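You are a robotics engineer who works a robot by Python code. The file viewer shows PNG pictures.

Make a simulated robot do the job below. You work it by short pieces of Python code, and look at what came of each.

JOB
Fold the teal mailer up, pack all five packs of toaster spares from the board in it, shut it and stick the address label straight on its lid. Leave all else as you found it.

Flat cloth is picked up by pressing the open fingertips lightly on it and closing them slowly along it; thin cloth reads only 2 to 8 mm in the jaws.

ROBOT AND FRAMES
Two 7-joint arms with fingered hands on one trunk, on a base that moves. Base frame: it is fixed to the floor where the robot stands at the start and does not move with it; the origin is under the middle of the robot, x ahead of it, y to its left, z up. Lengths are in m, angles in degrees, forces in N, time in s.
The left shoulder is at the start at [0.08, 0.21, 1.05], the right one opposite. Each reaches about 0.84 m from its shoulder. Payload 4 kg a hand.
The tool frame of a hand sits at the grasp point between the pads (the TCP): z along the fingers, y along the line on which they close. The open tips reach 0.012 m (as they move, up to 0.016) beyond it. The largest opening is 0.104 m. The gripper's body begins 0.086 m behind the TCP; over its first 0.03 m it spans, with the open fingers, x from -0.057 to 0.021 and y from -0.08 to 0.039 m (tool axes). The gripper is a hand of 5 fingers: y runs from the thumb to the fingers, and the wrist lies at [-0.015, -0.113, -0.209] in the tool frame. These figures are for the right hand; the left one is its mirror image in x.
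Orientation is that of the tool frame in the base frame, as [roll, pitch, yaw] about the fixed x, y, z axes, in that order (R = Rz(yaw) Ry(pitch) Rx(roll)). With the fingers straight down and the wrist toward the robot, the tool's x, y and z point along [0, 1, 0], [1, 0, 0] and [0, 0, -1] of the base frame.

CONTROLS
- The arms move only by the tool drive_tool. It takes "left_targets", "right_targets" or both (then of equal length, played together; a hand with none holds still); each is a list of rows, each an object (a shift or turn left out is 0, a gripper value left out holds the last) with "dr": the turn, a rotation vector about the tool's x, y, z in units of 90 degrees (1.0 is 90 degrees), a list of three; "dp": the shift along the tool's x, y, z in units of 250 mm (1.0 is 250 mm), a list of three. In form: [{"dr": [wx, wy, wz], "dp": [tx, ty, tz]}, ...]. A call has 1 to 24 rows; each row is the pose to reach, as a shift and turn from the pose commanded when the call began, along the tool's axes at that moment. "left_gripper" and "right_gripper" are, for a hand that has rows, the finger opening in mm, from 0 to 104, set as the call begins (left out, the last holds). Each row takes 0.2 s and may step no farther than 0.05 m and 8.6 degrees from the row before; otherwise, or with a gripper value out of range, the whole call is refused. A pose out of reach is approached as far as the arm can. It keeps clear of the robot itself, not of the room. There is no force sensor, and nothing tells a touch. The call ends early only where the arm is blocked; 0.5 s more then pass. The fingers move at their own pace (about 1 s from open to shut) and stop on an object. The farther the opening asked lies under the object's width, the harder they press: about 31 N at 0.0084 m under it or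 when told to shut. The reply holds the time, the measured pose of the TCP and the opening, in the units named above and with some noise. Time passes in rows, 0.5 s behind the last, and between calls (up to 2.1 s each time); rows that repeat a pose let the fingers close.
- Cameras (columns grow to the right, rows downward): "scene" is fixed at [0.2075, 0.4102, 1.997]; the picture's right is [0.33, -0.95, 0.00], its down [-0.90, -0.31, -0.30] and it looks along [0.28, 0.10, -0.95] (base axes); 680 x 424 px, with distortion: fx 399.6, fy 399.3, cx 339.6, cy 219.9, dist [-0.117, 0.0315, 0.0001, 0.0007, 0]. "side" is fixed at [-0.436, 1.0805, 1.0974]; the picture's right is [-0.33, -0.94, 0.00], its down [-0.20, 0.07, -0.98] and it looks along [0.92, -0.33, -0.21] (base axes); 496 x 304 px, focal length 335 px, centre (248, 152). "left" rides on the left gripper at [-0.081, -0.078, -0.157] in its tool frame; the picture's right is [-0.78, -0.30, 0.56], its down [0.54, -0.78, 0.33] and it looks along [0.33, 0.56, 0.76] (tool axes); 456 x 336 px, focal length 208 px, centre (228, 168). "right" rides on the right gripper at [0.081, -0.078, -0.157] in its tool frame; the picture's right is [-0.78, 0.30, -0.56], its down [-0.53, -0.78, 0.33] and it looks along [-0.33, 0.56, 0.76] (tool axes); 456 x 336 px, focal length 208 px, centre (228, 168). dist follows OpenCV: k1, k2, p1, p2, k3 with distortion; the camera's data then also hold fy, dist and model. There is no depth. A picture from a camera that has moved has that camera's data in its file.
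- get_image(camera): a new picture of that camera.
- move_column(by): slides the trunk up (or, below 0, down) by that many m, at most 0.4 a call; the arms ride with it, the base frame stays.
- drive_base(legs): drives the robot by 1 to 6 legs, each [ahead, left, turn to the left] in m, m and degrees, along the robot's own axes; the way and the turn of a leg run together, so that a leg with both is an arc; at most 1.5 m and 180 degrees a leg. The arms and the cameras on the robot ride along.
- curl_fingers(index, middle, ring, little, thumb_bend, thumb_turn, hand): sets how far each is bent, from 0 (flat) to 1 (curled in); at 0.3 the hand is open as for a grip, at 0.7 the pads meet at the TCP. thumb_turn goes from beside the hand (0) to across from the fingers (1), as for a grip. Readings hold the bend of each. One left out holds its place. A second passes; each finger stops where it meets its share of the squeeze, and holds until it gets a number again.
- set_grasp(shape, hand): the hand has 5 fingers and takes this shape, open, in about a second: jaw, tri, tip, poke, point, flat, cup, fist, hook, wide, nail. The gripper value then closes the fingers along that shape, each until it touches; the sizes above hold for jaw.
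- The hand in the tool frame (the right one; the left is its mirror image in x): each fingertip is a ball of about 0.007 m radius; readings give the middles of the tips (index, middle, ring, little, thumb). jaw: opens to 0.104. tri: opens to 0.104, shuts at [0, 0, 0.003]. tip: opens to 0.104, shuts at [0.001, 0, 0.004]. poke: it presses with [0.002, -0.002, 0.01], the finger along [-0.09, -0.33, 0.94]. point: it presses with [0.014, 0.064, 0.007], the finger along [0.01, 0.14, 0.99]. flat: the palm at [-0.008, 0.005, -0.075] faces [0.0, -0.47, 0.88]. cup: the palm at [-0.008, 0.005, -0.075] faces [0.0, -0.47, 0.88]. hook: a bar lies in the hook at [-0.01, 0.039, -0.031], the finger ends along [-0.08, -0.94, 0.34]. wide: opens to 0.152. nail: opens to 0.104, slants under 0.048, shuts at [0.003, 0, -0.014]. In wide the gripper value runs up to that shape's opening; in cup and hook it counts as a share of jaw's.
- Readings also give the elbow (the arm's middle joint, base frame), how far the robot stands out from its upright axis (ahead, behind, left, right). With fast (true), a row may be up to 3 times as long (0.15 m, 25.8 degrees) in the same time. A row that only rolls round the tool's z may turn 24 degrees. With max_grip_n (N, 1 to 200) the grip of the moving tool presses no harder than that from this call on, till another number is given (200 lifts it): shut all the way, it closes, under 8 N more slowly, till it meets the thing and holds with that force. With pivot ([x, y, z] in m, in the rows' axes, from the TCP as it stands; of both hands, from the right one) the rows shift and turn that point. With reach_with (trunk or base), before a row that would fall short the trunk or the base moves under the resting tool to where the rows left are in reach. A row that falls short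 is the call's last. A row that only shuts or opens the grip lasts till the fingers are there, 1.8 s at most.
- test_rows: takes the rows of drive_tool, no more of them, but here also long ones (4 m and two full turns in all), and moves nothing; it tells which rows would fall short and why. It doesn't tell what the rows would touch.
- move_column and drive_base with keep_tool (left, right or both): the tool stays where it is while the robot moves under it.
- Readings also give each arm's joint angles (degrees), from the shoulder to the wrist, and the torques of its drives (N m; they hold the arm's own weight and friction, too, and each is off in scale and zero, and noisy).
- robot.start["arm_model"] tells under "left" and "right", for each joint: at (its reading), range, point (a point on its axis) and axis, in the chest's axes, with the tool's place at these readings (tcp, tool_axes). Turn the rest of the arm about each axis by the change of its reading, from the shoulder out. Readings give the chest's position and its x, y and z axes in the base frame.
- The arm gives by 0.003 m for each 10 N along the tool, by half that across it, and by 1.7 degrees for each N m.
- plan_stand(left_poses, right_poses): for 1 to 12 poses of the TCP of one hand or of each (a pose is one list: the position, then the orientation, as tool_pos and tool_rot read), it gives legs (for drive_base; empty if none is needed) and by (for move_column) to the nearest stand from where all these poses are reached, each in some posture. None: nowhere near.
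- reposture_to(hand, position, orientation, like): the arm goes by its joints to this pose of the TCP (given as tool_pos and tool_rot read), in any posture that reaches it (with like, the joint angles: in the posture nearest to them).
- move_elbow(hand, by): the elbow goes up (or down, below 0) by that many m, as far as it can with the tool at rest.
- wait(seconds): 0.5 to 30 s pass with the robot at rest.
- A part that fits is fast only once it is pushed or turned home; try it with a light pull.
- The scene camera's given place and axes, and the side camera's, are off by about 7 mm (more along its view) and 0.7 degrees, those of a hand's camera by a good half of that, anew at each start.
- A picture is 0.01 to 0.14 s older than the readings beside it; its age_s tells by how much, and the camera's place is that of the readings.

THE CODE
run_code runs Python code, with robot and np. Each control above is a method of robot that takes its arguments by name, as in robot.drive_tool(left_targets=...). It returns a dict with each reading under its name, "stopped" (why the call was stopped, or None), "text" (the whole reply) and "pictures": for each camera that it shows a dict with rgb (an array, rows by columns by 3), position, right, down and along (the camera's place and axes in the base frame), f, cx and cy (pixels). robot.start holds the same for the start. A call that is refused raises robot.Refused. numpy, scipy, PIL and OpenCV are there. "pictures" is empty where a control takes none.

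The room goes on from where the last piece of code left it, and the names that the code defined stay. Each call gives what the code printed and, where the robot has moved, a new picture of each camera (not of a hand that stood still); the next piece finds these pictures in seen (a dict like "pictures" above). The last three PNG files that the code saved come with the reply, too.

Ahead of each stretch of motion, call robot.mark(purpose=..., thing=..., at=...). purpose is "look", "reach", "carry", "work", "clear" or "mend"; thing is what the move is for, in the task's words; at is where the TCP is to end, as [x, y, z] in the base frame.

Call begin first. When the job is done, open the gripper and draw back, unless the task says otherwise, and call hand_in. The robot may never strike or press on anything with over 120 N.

Request:
begin()

```text
The code runs in /workdir/runs/start0.
time_s: 0.0
left_tool_pos: [0.3875, 0.3825, 1.0385]
left_tool_rot: [-179.9, 0.1, 90.0]
left_finger_gap: 0.1036
left_shape: jaw
left_bend: [0.3, 0.3, 0.3, 0.3, 0.3, 0.97]
left_fingertips: [[-0.0063, 0.0583, 0.0033], [0.0109, 0.0594, 0.0044], [0.0281, 0.0601, 0.0005], [0.0432, 0.0574, -0.0181], [0.0007, -0.0594, 0.0025]]
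left_joint angles: [74.2, 82.3, -30.4, 105.2, 79.6, -115.3, 17.8]
left_joint torques: [0.43, 11.2, 2.87, -1.39, -0.18, 0.75, 0.17]
left_elbow: [0.1488, 0.4973, 0.9956]
right_tool_pos: [0.5219, -0.0539, 1.051]
right_tool_rot: [-179.9, 0.1, 90.0]
right_finger_gap: 0.1035
right_shape: jaw
right_bend: [0.3, 0.3, 0.3, 0.3, 0.3, 0.97]
right_fingertips: [[0.0061, 0.0581, 0.0035], [-0.011, 0.0589, 0.0039], [-0.028, 0.0595, -0.0003], [-0.0427, 0.0566, -0.0196], [-0.0005, -0.0595, 0.002]]
right_joint angles: [-44.5, 83.0, 27.1, 86.0, -52.1, -115.4, -12.8]
right_joint torques: [-0.51, 10.55, -1.8, 2.06, 0.2, 0.69, -0.09]
right_elbow: [0.2846, 0.004, 0.9966]
trunk travel left (down, up): [-0.425, 0.415]
robot x, y, heading: [-0.0014, -0.0035, 0.2]
stands out: [0.597, 0.27, 0.565, 0.3]
chest position: [0.0035, 0.0013, 1.0485]
chest axes: [[1.0, 0.0, -0.0023], [0.0, 1.0, -0.0017], [0.0023, 0.0017, 1.0]]
at 0 s; pictures: scene, right, left, side
```

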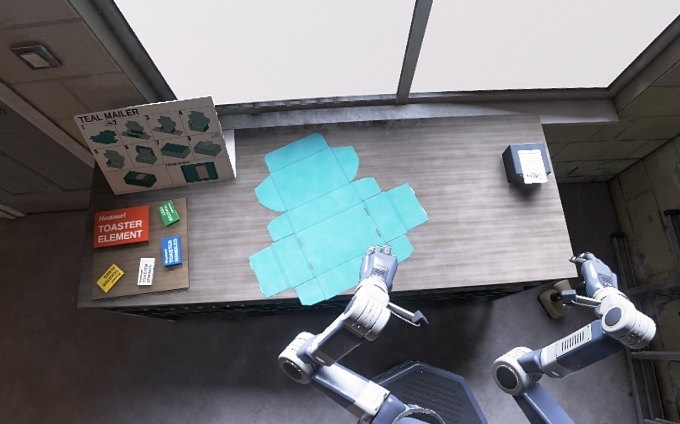

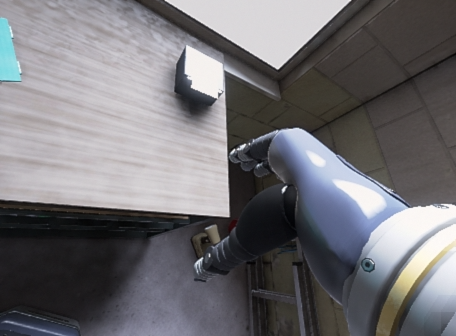

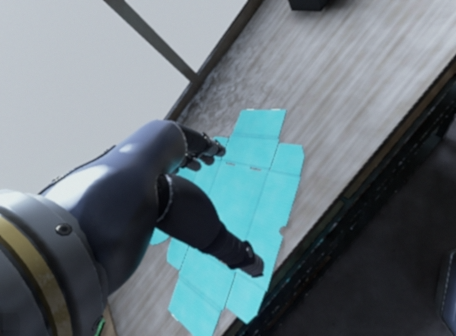

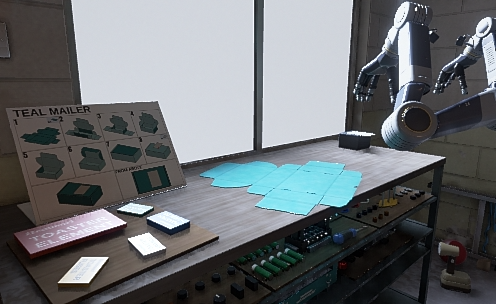

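```python
import cv2, json
from PIL import Image
print(robot.start.keys())
for k,v in robot.start['pictures'].items():
    print(k,{a:(b if a!='rgb' else b.shape) for a,b in v.items()})
print(robot.start['arm_model'])
def up(img,box,s,name):
    x0,y0,x1,y1=box
    im=Image.fromarray(img[y0:y1,x0:x1]).resize((int((x1-x0)*s),int((y1-y0)*s)),Image.BICUBIC)
    im.save(name)
P=robot.start['pictures']
up(P['scene']['rgb'],(65,85,255,205),6,'a.png')
up(P['side']['rgb'],(0,90,200,235),6,'b.png')
up(P['scene']['rgb'],(235,120,445,320),5,'c.png')
```

```text
dict_keys(['stopped', 'text', 'time_s', 'left_tool_pos', 'left_tool_rot', 'left_finger_gap', 'left_shape', 'left_bend', 'left_fingertips', 'left_joint angles', 'left_joint torques', 'left_elbow', 'right_tool_pos', 'right_tool_rot', 'right_finger_gap', 'right_shape', 'right_bend', 'right_fingertips', 'right_joint angles', 'right_joint torques', 'right_elbow', 'trunk travel left (down, up)', 'robot x, y, heading', 'stands out', 'chest position', 'chest axes', 'pictures', 'arm_model'])
scene {'position': array([0.2075, 0.4102, 1.997 ]), 'right': array([ 0.3257, -0.9455,  0.    ]), 'down': array([-0.9017, -0.3106, -0.3007]), 'along': array([ 0.2843,  0.0979, -0.9537]), 'f': 399.6, 'cx': 339.6, 'cy': 219.9, 'fy': 399.3, 'dist': array([-1.17e-01,  3.15e-02,  1.00e-04,  7.00e-04,  0.00e+00]), 'model': 'radial', 'age_s': 0.018, 'rgb': (424, 680, 3)}
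right {'position': array([0.4427, 0.0276, 1.2085]), 'right': array([ 0.2953, -0.7758,  0.5576]), 'down': array([-0.7776, -0.5343, -0.3315]), 'along': array([ 0.5551, -0.3356, -0.7611]), 'f': 208.2, 'cx': 228.0, 'cy': 168.0, 'age_s': 0.04, 'rgb': (336, 456, 3)}
left {'position': array([0.3085, 0.302 , 1.1955]), 'right': array([-0.2963, -0.7776, -0.5545]), 'down': array([-0.7779,  0.5334, -0.3323]), 'along': array([ 0.5541,  0.3329, -0.7629]), 'f': 208.2, 'cx': 228.0, 'cy': 168.0, 'age_s': 0.022, 'rgb': (336, 456, 3)}
side {'position': array([-0.436 ,  1.0805,  1.0974]), 'right': array([-0.3338, -0.9426,  0.    ]), 'down': array([-0.1969,  0.0697, -0.978 ]), 'along': array([ 0.9219, -0.3264, -0.2088]), 'f': 334.8, 'cx': 248.0, 'cy': 152.0, 'age_s': 0.017, 'rgb': (304, 496, 3)}
{'left': {'at': [74.19, 82.31, -30.39, 105.24, 79.58, -115.32, 17.77], 'range': [[-107.0, 107.0], [-66.0, 124.0], [-147.0, 147.0], [2.0, 147.0], [-164.0, 164.0], [-115.0, 115.0], [-172.0, 172.0]], 'point': [[0.0774, 0.2081, 0.0706], [0.0776, 0.2082, 0.0006], [0.1019, 0.294, -0.0112], [0.1483, 0.4949, -0.056], [0.1814, 0.45, 0.0247], [0.2685, 0.3933, 0.2002], [0.3109, 0.3934, 0.1445]], 'axis': [[-0.0023, -0.0017, 1.0], [0.9622, -0.2725, 0.0018], [-0.2703, -0.9537, 0.1316], [0.8126, -0.2993, -0.5], [-0.4271, 0.2779, -0.8604], [-0.243, -0.9519, -0.1869], [-0.6046, -0.002, 0.7965]], 'slides': [False, False, False, False, False, False, False], 'tcp': [0.3827, 0.3788, -0.0086], 'tool_axes': [[-0.0001, 1.0, 0.0025], [1.0, 0.0001, 0.0035], [0.0035, 0.0025, -1.0]]}, 'right': {'at': [-44.45, 83.0, 27.11, 86.04, -52.08, -115.38, -12.83], 'range': [[-107.0, 107.0], [-66.0, 124.0], [-147.0, 147.0], [2.0, 147.0], [-164.0, 164.0], [-115.0, 115.0], [-172.0, 172.0]], 'point': [[0.0774, -0.2119, 0.0699], [0.0776, -0.2118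, -0.0001], [0.1414, -0.1492, -0.0108], [0.2823, 0.0018, -0.0535], [0.3112, -0.0318, 0.034], [0.4015, -0.073, 0.2122], [0.4438, -0.0729, 0.1564]], 'axis': [[0.0023, 0.0017, -1.0], [0.7003, -0.7138, 0.0004], [0.7088, 0.6953, -0.1191], [0.5848, -0.6735, -0.4521], [0.4426, -0.2021, 0.8736], [-0.1769, -0.9748, -0.1359], [0.6046, 0.0013, -0.7965]], 'slides': [False, False, False, False, False, False, False], 'tcp': [0.5157, -0.0577, 0.0034], 'tool_axes': [[0.0, 1.0, 0.0017], [1.0, 0.0, 0.0035], [0.0035, 0.0017, -1.0]]}}
at 0 s; pictures: a.png, b.png, c.png
```

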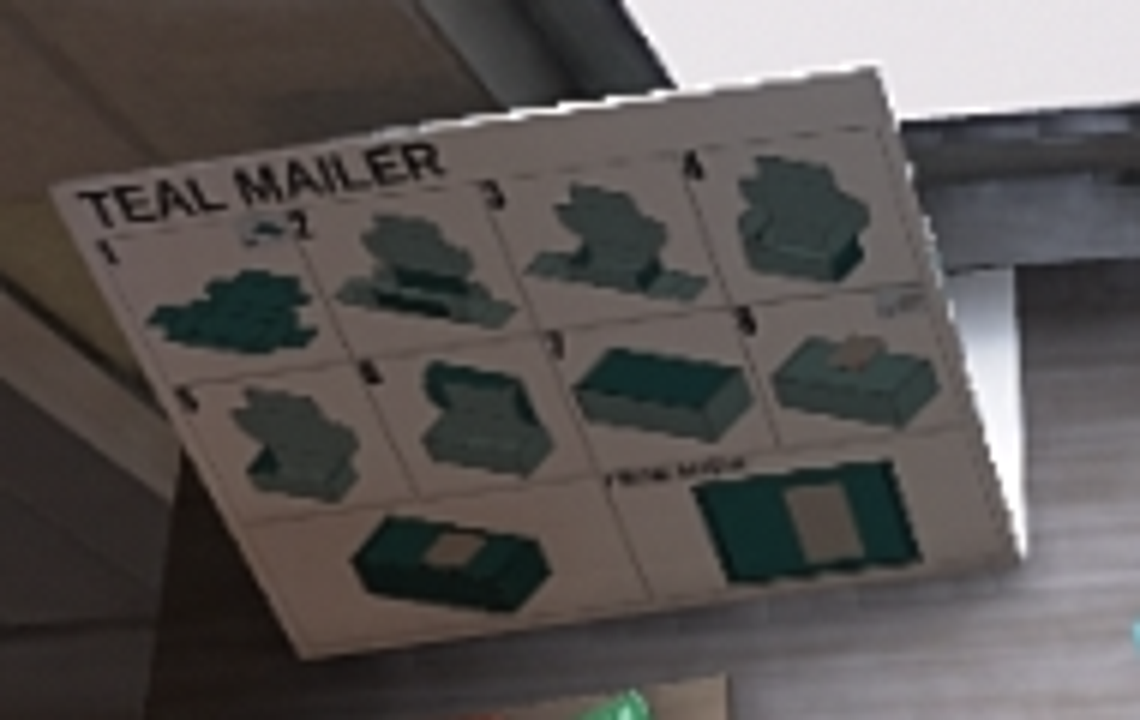

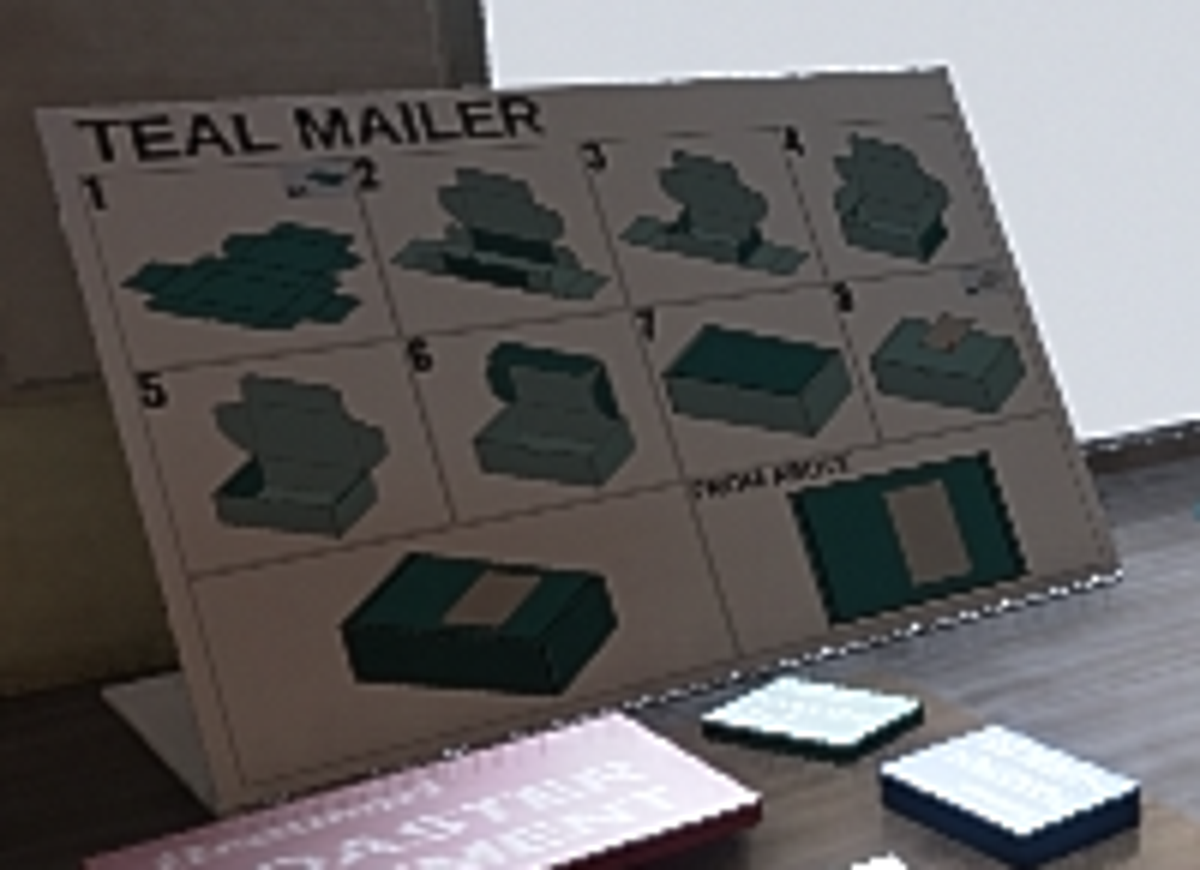

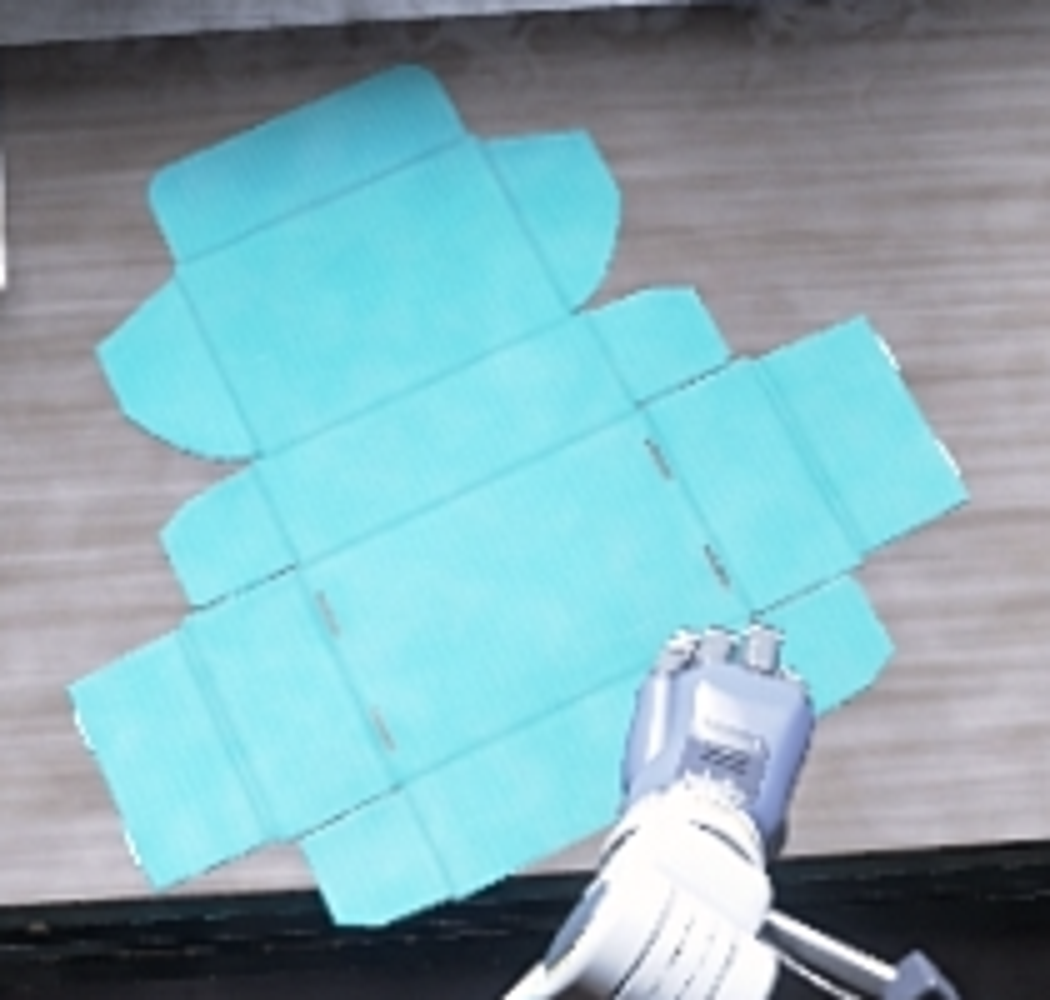

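```python
import time
from scipy.spatial.transform import Rotation as Rot
from scipy.optimize import least_squares
def grab(cam,n=1):
    ims=[]
    for i in range(n):
        r=robot.get_image(camera=cam)
        p=r['pictures'][cam]; ims.append(p['rgb'].astype(float))
    p=dict(p); p['rgb']=np.clip(np.mean(ims,0),0,255).astype(np.uint8); p['stack']=ims
    global last; last=r
    return p
S0={c:grab(c,6) for c in ['scene','side','left','right']}
print(last['time_s'])
def proj(c,X):
    X=np.atleast_2d(np.array(X,float))-c['position']
    x=X@c['right']/(X@c['along']); y=X@c['down']/(X@c['along'])
    if 'dist' in c:
        k1,k2,p1,p2,k3=c['dist']; r2=x*x+y*y; f=1+k1*r2+k2*r2**2+k3*r2**3
        x,y=x*f+2*p1*x*y+p2*(r2+2*x*x), y*f+p1*(r2+2*y*y)+2*p2*x*y
    return np.c_[c['f']*x+c['cx'],c.get('fy',c['f'])*y+c['cy']]
def ray(c,uv):
    uv=np.atleast_2d(np.array(uv,float))
    K=np.array([[c['f'],0,c['cx']],[0,c.get('fy',c['f']),c['cy']],[0,0,1]])
    n=cv2.undistortPointsIter(uv.reshape(-1,1,2),K,np.array(c.get('dist',np.zeros(5))),None,None,(3,50,1e-9)).reshape(-1,2) if hasattr(cv2,'undistortPointsIter') else cv2.undistortPoints(uv.reshape(-1,1,2),K,np.array(c.get('dist',np.zeros(5)))).reshape(-1,2)
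    d=n[:,:1]*c['right']+n[:,1:]*c['down']+c['along']
    return d/np.linalg.norm(d,axis=1,keepdims=True)
def onz(c,uv,z):
    d=ray(c,uv); t=(z-c['position'][2])/d[:,2]
    return c['position']+d*t[:,None]
def tri(obs):
    A=np.zeros((3,3));b=np.zeros(3)
    for c,uv in obs:
        d=ray(c,uv)[0]; M=np.eye(3)-np.outer(d,d); A+=M; b+=M@c['position']
    X=np.linalg.solve(A,b)
    return X,[np.round(proj(c,X)[0]-np.array(uv),1) for c,uv in obs]
up(S0['side']['rgb'],(190,145,380,225),6,'a.png')
up(S0['left']['rgb'],(140,95,320,336),5,'b.png')
up(S0['right']['rgb'],(150,30,250,120),8,'c.png')
```

```text
Traceback (most recent call last):
  File "code2", line 14, in <module>
    print(last['time_s'])
          ~~~~^^^^^^^^^^
KeyError: 'time_s'
at 0 s; pictures: none, as the robot has not moved
```

```python
print(last.keys(), last['text'])
def proj(c,X):
    X=np.atleast_2d(np.array(X,float))-c['position']
    x=X@c['right']/(X@c['along']); y=X@c['down']/(X@c['along'])
    if 'dist' in c:
        k1,k2,p1,p2,k3=c['dist']; r2=x*x+y*y; f=1+k1*r2+k2*r2**2+k3*r2**3
        x,y=x*f+2*p1*x*y+p2*(r2+2*x*x), y*f+p1*(r2+2*y*y)+2*p2*x*y
    return np.c_[c['f']*x+c['cx'],c.get('fy',c['f'])*y+c['cy']]
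def ray(c,uv):
    uv=np.atleast_2d(np.array(uv,float))
    xd=(uv[:,0]-c['cx'])/c['f']; yd=(uv[:,1]-c['cy'])/c.get('fy',c['f'])
    x,y=xd.copy(),yd.copy()
    if 'dist' in c:
        k1,k2,p1,p2,k3=c['dist']
        for i in range(30):
            r2=x*x+y*y; f=1+k1*r2+k2*r2**2+k3*r2**3
            x,y=(xd-2*p1*x*y-p2*(r2+2*x*x))/f,(yd-p1*(r2+2*y*y)-2*p2*x*y)/f
    d=x[:,None]*c['right']+y[:,None]*c['down']+c['along']
    return d/np.linalg.norm(d,axis=1,keepdims=True)
def onz(c,uv,z):
    d=ray(c,uv); t=(z-c['position'][2])/d[:,2]
    return c['position']+d*t[:,None]
def tri(obs):
    A=np.zeros((3,3));b=np.zeros(3)
    for c,uv in obs:
        d=ray(c,uv)[0]; M=np.eye(3)-np.outer(d,d); A+=M; b+=M@c['position']
    X=np.linalg.solve(A,b)
    return X,[np.round(proj(c,X)[0]-np.array(uv),1) for c,uv in obs]
up(S0['side']['rgb'],(190,145,380,225),6,'a.png')
up(S0['left']['rgb'],(140,95,320,336),5,'b.png')
up(S0['right']['rgb'],(150,30,250,120),8,'c.png')
```

```text
dict_keys(['stopped', 'text', 'taken', 'pictures']) taken
at 0 s; pictures: a.png, b.png, c.png
```

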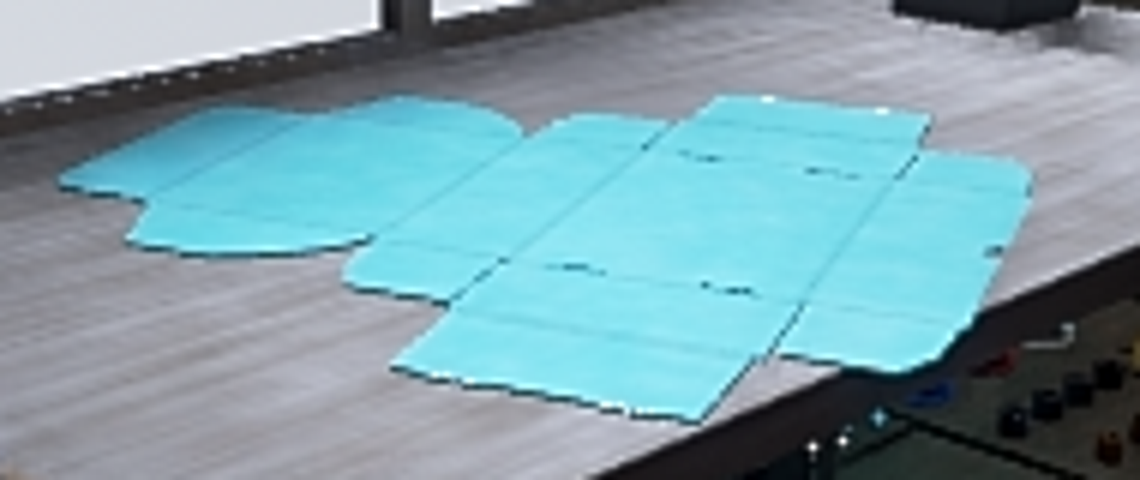

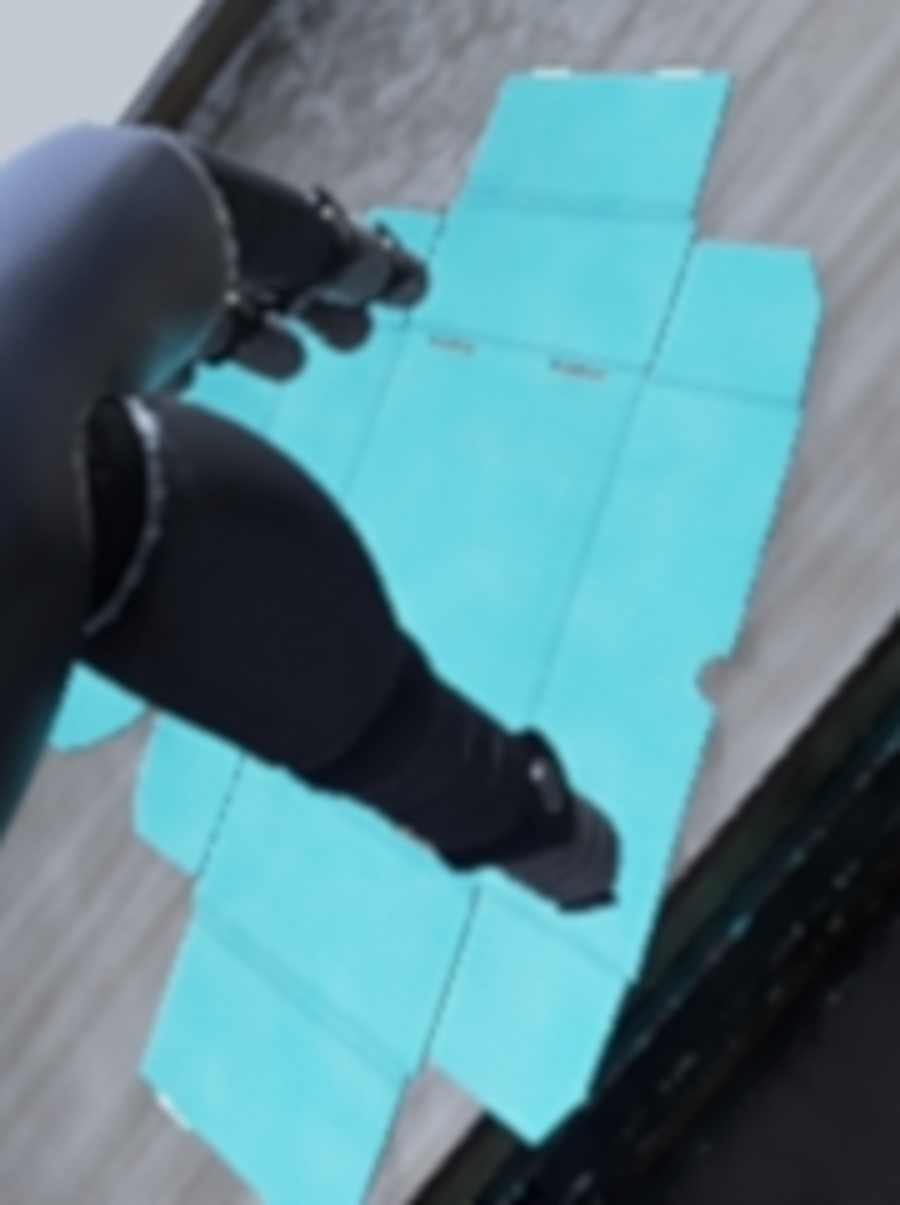

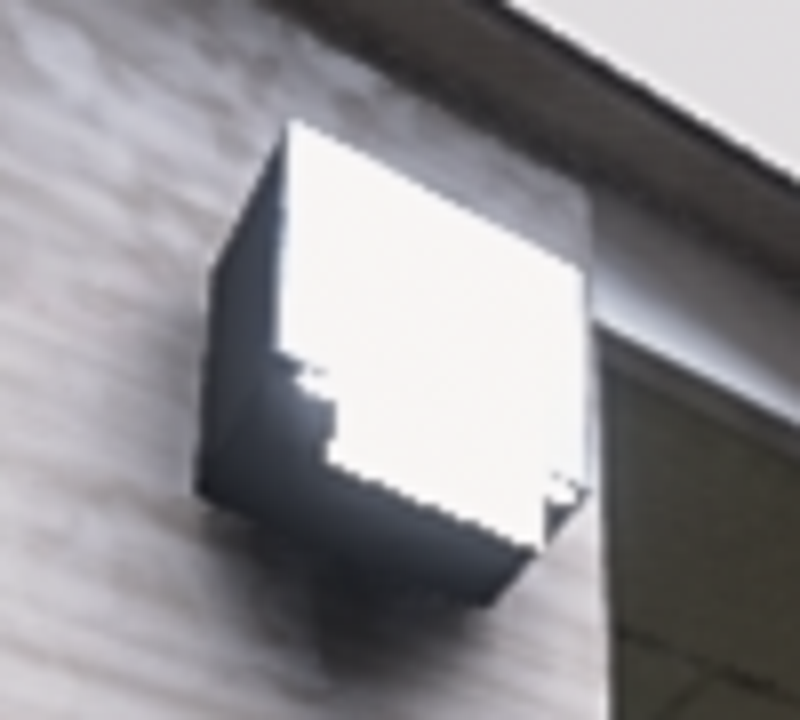

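```python
np.set_printoptions(precision=4,suppress=True,linewidth=160)
sc=lambda u,v:(235+u/5,120+v/5)
sd=lambda u,v:(190+u/6,145+v/6)
lf=lambda u,v:(140+u/5,95+v/5)
pts={'BL':(sc(299,566),sd(505,260),None),'BR':(sc(641,404),sd(645,148),lf(408,322)),'FR':(sc(752,614),sd(897,180),lf(647,375)),'FL':(sc(398,788),sd(803,303),lf(478,885)),
'RB':(sc(864,316),sd(717,96),lf(505,74)),'RF':(sc(969,499),sd(931,116),lf(731,73)),'LB':(sc(67,688),sd(390,368),lf(140,1075)),'LF':(sc(157,890),sd(700,420),None)}
for k,(a,b,c) in pts.items():
    o=[(S0['scene'],a),(S0['side'],b)]
    print(k,*tri(o))
    if c: print('   ',*tri(o+[(S0['left'],c)]), '| sc+lf',tri([o[0],(S0['left'],c)])[0],'| sd+lf',tri([o[1],(S0['left'],c)])[0])
up(S0['scene']['rgb'],(480,125,580,205),10,'a.png')
up(S0['scene']['rgb'],(80,185,200,310),8,'b.png')
up(S0['side']['rgb'],(0,190,230,304),5,'c.png')
```

```text
BL [0.4882 0.6617 0.7628] [array([-0.7, -0.9]), array([1.1, 0.4])]
BR [0.6645 0.4874 0.7638] [array([-0.5, -0.7]), array([0.7, 0.2])]
    [0.6591 0.4919 0.7673] [array([-2.3, -0. ]), array([ 0.4, -0.2]), array([ 1.4, -1.8])] | sc+lf [0.6526 0.4885 0.7787] | sd+lf [0.6548 0.4965 0.7686]
FR [0.5525 0.3763 0.7625] [array([-0.5, -0.8]), array([0.8, 0.2])]
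    [0.5476 0.383  0.767 ] [array([-2.8, -0.4]), array([ 0.1, -0.5]), array([ 3. , -2.2])] | sc+lf [0.5362 0.3804 0.7961] | sd+lf [0.5436 0.3892 0.7685]
FL [0.3744 0.552  0.7642] [array([-0.7, -1. ]), array([1.2, 0.3])]
    [0.375  0.5542 0.7671] [array([-1.3, -1.6]), array([ 0.5, -0.6]), array([2.5, 0.7])] | sc+lf [0.3716 0.5459 0.79  ] | sd+lf [0.3766 0.5575 0.7667]
RB [0.7762 0.368  0.7619] [array([-1.1, -1.5]), array([1.4, 0.4])]
    [0.7697 0.3752 0.766 ] [array([-3.5, -0.9]), array([ 0.8, -0.1]), array([ 2.3, -2.4])] | sc+lf [0.7603 0.3731 0.778 ] | sd+lf [0.7637 0.3833 0.7684]
RF [0.6725 0.2657 0.7642] [array([-0.7, -1. ]), array([1. , 0.2])]
    [0.6676 0.2739 0.7676] [array([-3.3, -0.8]), array([ 0.1, -0.2]), array([ 3.4, -3. ])] | sc+lf [0.6633 0.2743 0.7751] | sd+lf [0.6604 0.2827 0.7711]
LB [0.3647 0.773  0.7622] [array([-0.8, -0.9]), array([1.3, 0.5])]
    [0.364  0.7742 0.7652] [array([-1.4, -1. ]), array([ 1. , -0.4]), array([ 1.5, -0.2])] | sc+lf [0.3621 0.7648 0.7783] | sd+lf [0.3643 0.7779 0.7653]
LF [0.2657 0.6706 0.7624] [array([-0.6, -0.9]), array([1.2, 0.3])]
at 0 s; pictures: a.png, b.png, c.png
```

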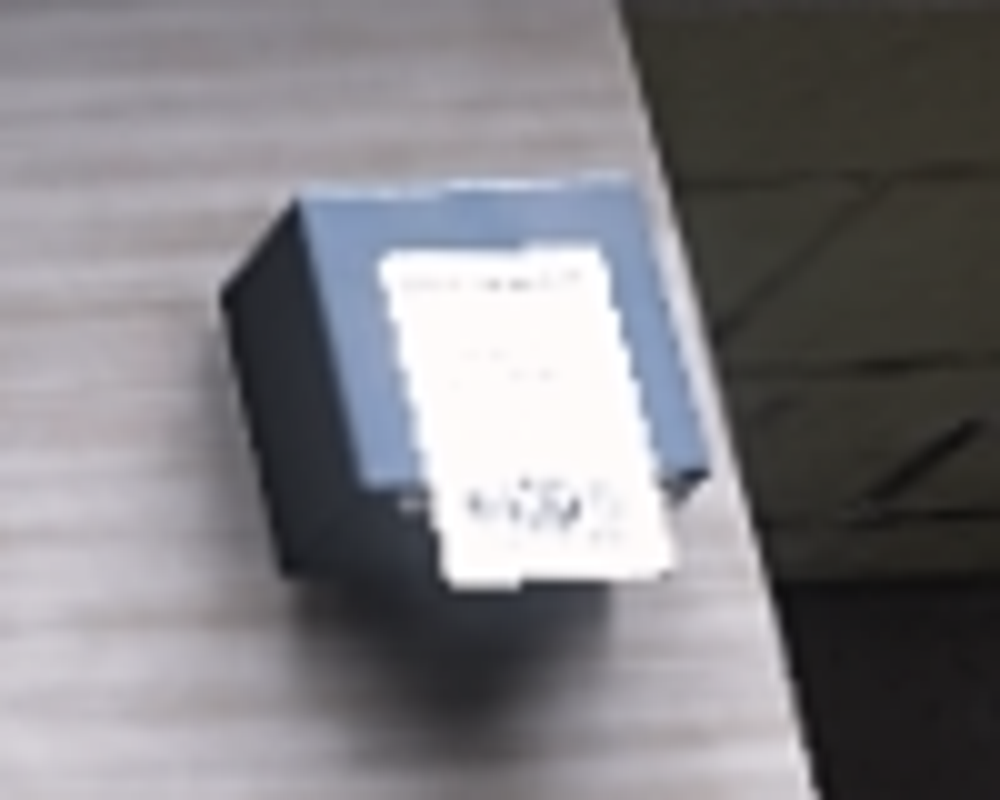

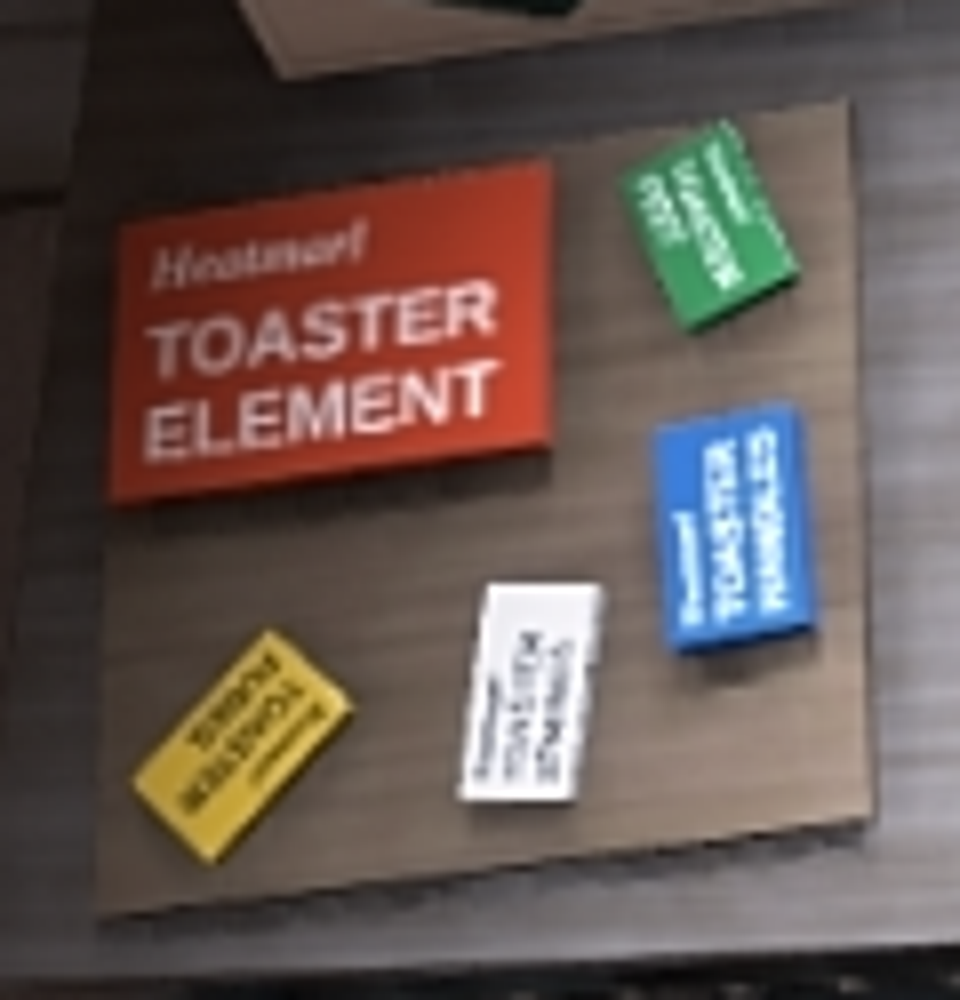

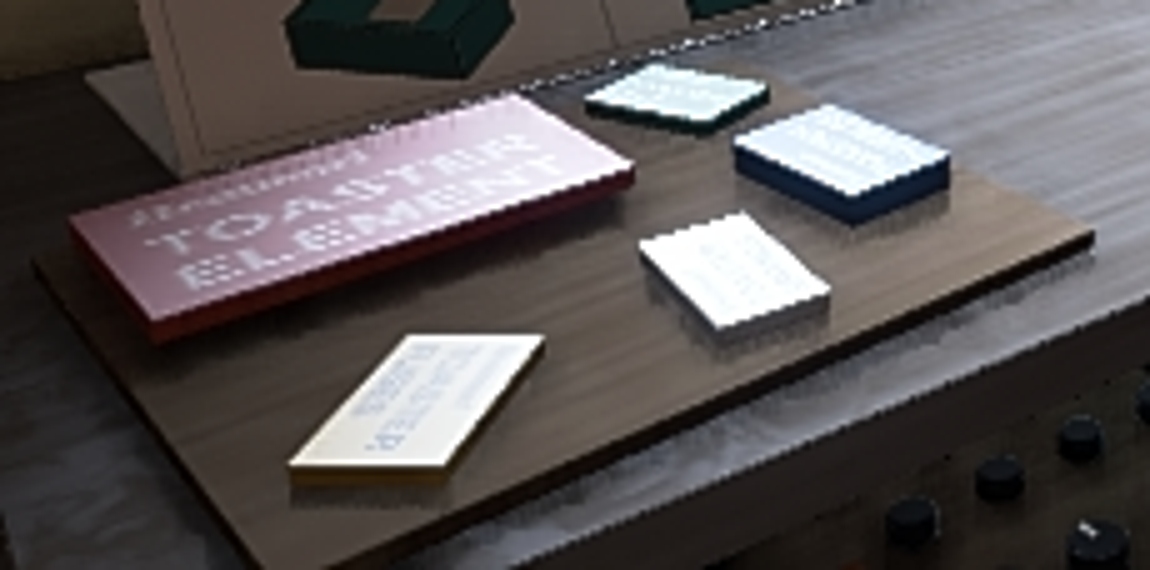

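```python
def ortho(c,o,ang,xr,yr,z,res=0.0006,grid=0.05,name=None,enh=1.0):
    # frame: u to the right, v ahead (ang = heading of v in base)
    a=np.radians(ang); ev=np.array([np.cos(a),np.sin(a),0]); eu=np.array([np.sin(a),-np.cos(a),0])
    us=np.arange(xr[0],xr[1],res); vs=np.arange(yr[1],yr[0],-res)
    U,V=np.meshgrid(us,vs)
    X=np.array([o[0],o[1],z])+U.reshape(-1,1)*eu+V.reshape(-1,1)*ev
    p=proj(c,X)-0.5
    im=cv2.remap(c['rgb'],p[:,0].reshape(U.shape).astype(np.float32),p[:,1].reshape(U.shape).astype(np.float32),cv2.INTER_CUBIC)
    if enh!=1:
        b=cv2.GaussianBlur(im,(0,0),12).astype(float); im=np.clip(b+(im-b)*enh,0,255).astype(np.uint8)
    im=im.copy()
    if grid:
        for g in np.arange(np.ceil(xr[0]/grid),xr[1]/grid):
            x=int(round((g*grid-xr[0])/res)); cv2.putText(im,'%d'%round(g*grid*1000),(x-10,12),0,0.4,(255,0,0),1)
            for h in np.arange(np.ceil(yr[0]/grid),yr[1]/grid):
                y=int(round((yr[1]-h*grid)/res)); cv2.drawMarker(im,(x,y),(255,0,0),0,7,1)
        for h in np.arange(np.ceil(yr[0]/grid),yr[1]/grid):
            y=int(round((yr[1]-h*grid)/res)); cv2.putText(im,'%d'%round(h*grid*1000),(0,y+4),0,0.4,(255,0,0),1)
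    if name: Image.fromarray(im).save(name)
    return im
cs=np.array([onz(S0['scene'],pts[k][0],0.765)[0] for k in ['BL','BR','FR','FL']])
print(cs,cs.mean(0)); d=(cs[0]+cs[1]-cs[2]-cs[3])/2; e=(cs[1]+cs[2]-cs[0]-cs[3])/2; print(np.degrees(np.arctan2(d[1],d[0])),np.linalg.norm(d),np.degrees(np.arctan2(e[1],e[0])),np.linalg.norm(e))
ortho(S0['scene'],cs.mean(0),45,(-0.35,0.35),(-0.22,0.42),0.765,res=0.0006,name='a.png',enh=3)
ortho(S0['scene'],(0,0),0,(-1.45,0.2),(0.0,1.3),0.765,res=0.0014,grid=0.1,name='b.png')
ortho(S0['left'],cs.mean(0),45,(-0.35,0.35),(-0.22,0.22),0.765,res=0.0006,name='c.png',enh=3)
```

```text
[[0.4857 0.6579 0.765 ]
 [0.6622 0.4848 0.765 ]
 [0.5499 0.3741 0.765 ]
 [0.372  0.5488 0.765 ]] [0.5175 0.5164 0.765 ]
44.203567852719324 0.157622849120275 -44.45996301079767 0.24830489788807777
at 0 s; pictures: a.png, b.png, c.png
```

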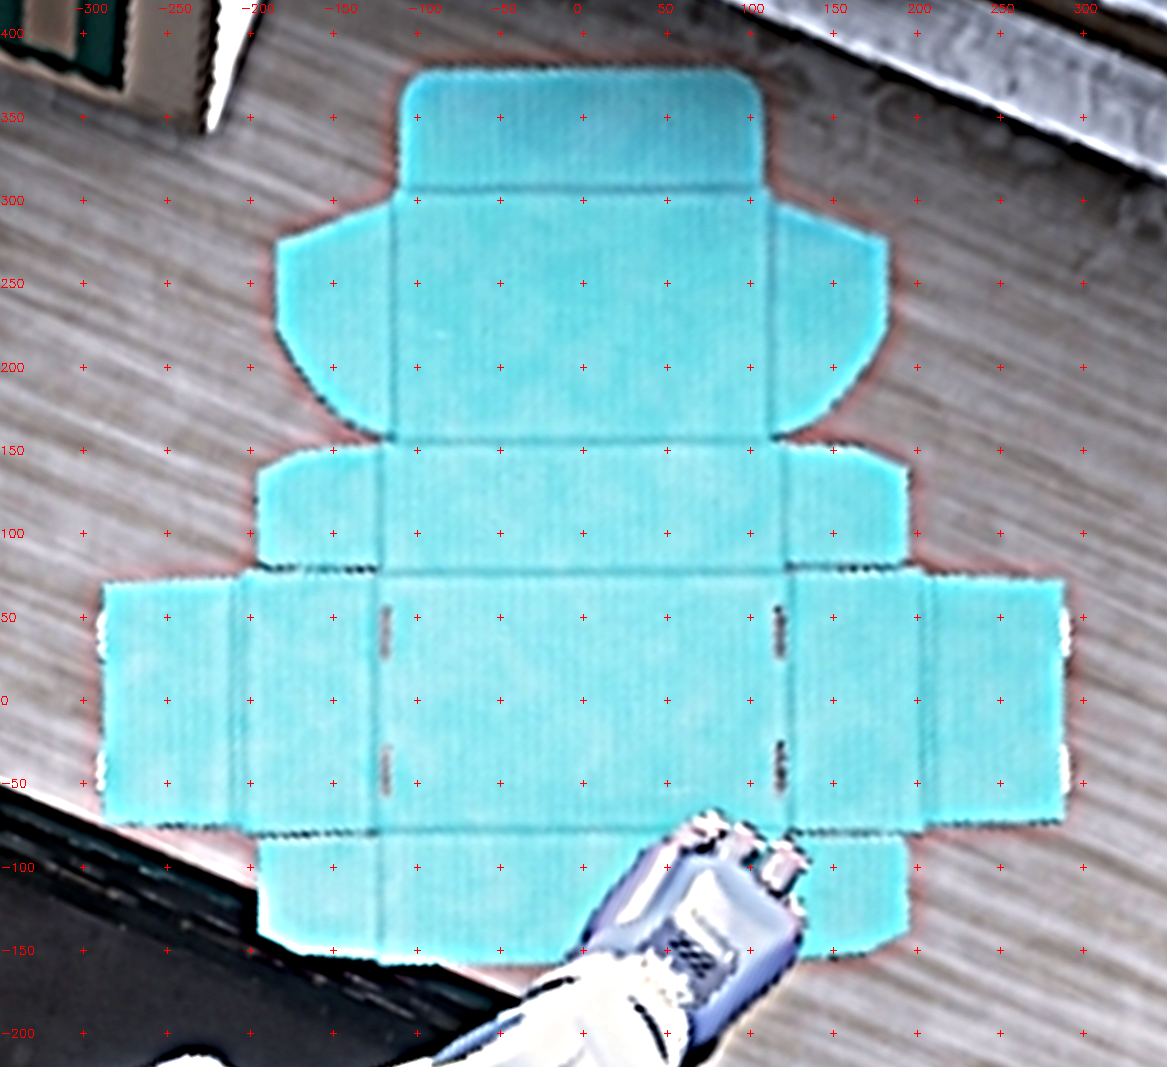

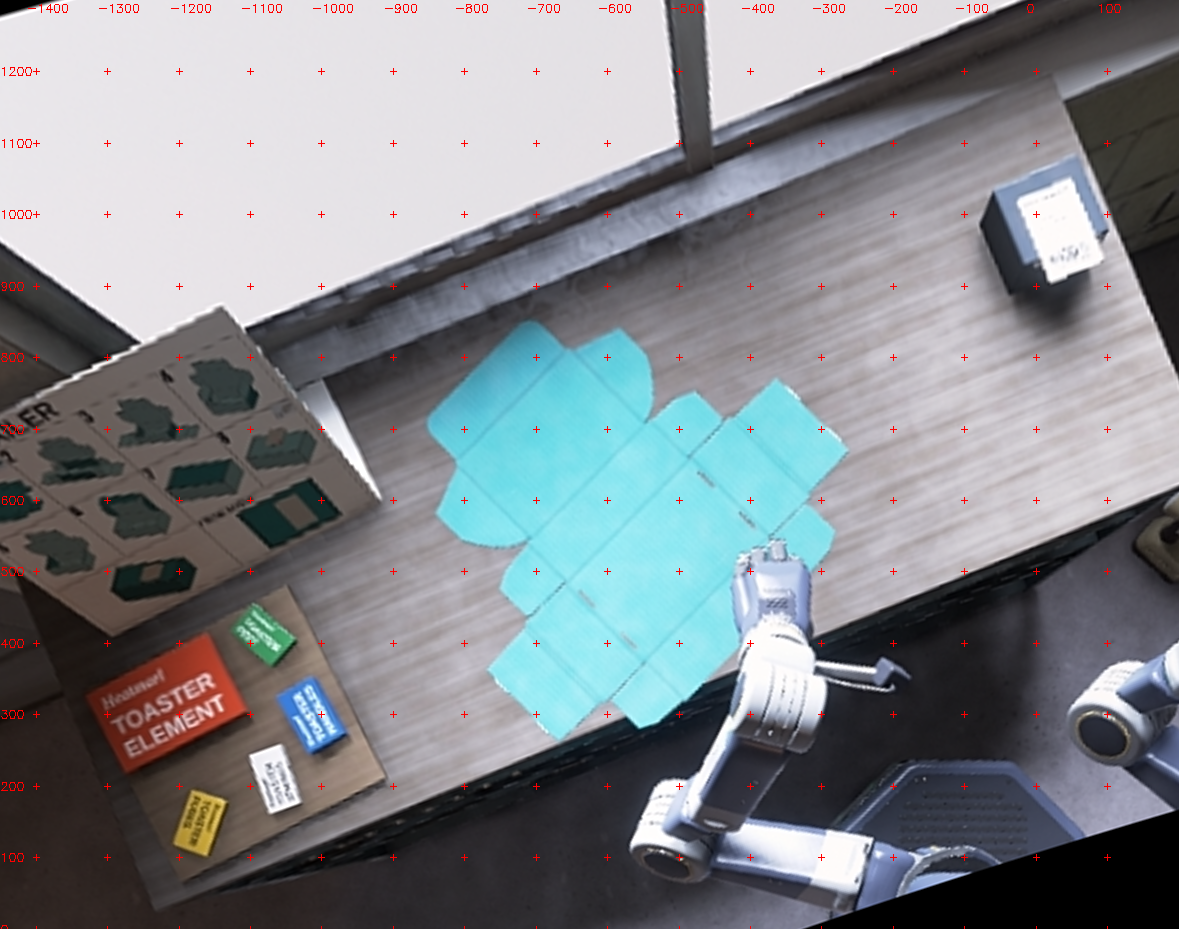

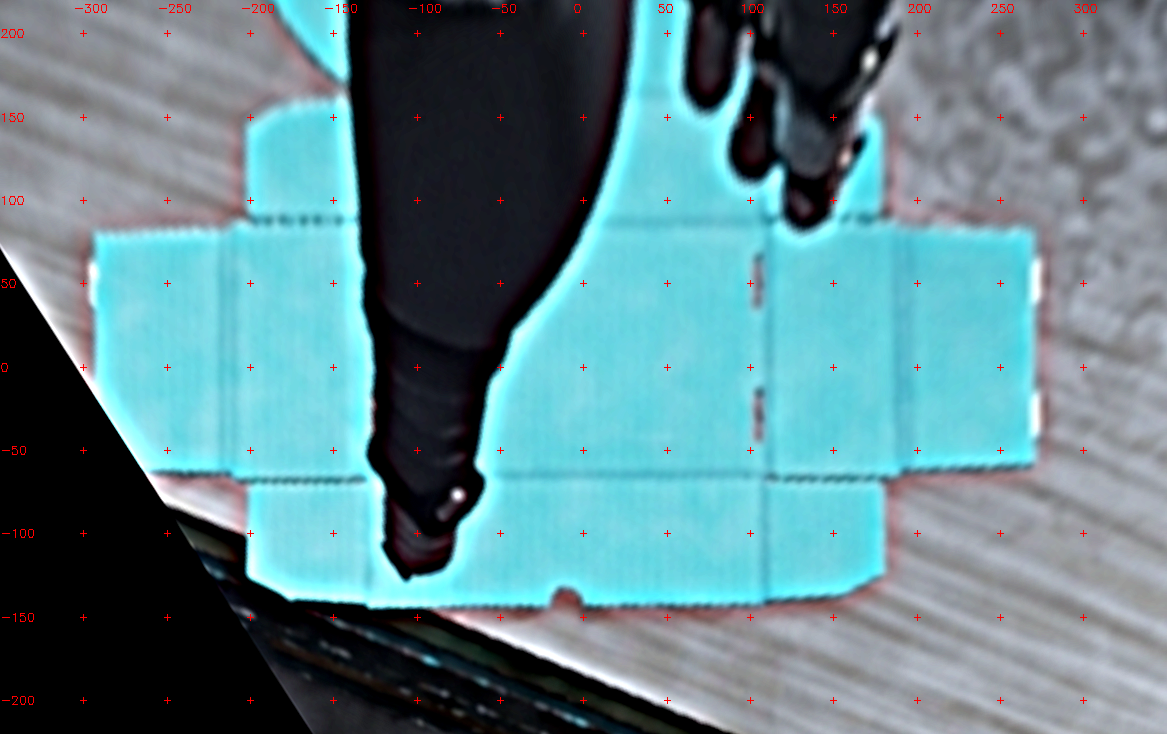

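```python
def upg(img,box,s,name,g=1.0):
    x0,y0,x1,y1=box
    a=(255*(img[y0:y1,x0:x1]/255.)**g).astype(np.uint8)
    im=Image.fromarray(a).resize((int((x1-x0)*s),int((y1-y0)*s)),Image.BICUBIC)
    if name: im.save(name)
    return im
upg(S0['left']['rgb'],(160,115,290,290),6,'a.png',0.6)
upg(S0['right']['rgb'],(180,120,320,295),6,'b.png',0.6)
upg(S0['side']['rgb'],(340,0,496,160),7,'c.png',0.7)
```

```text
at 0 s; pictures: a.png, b.png, c.png
```

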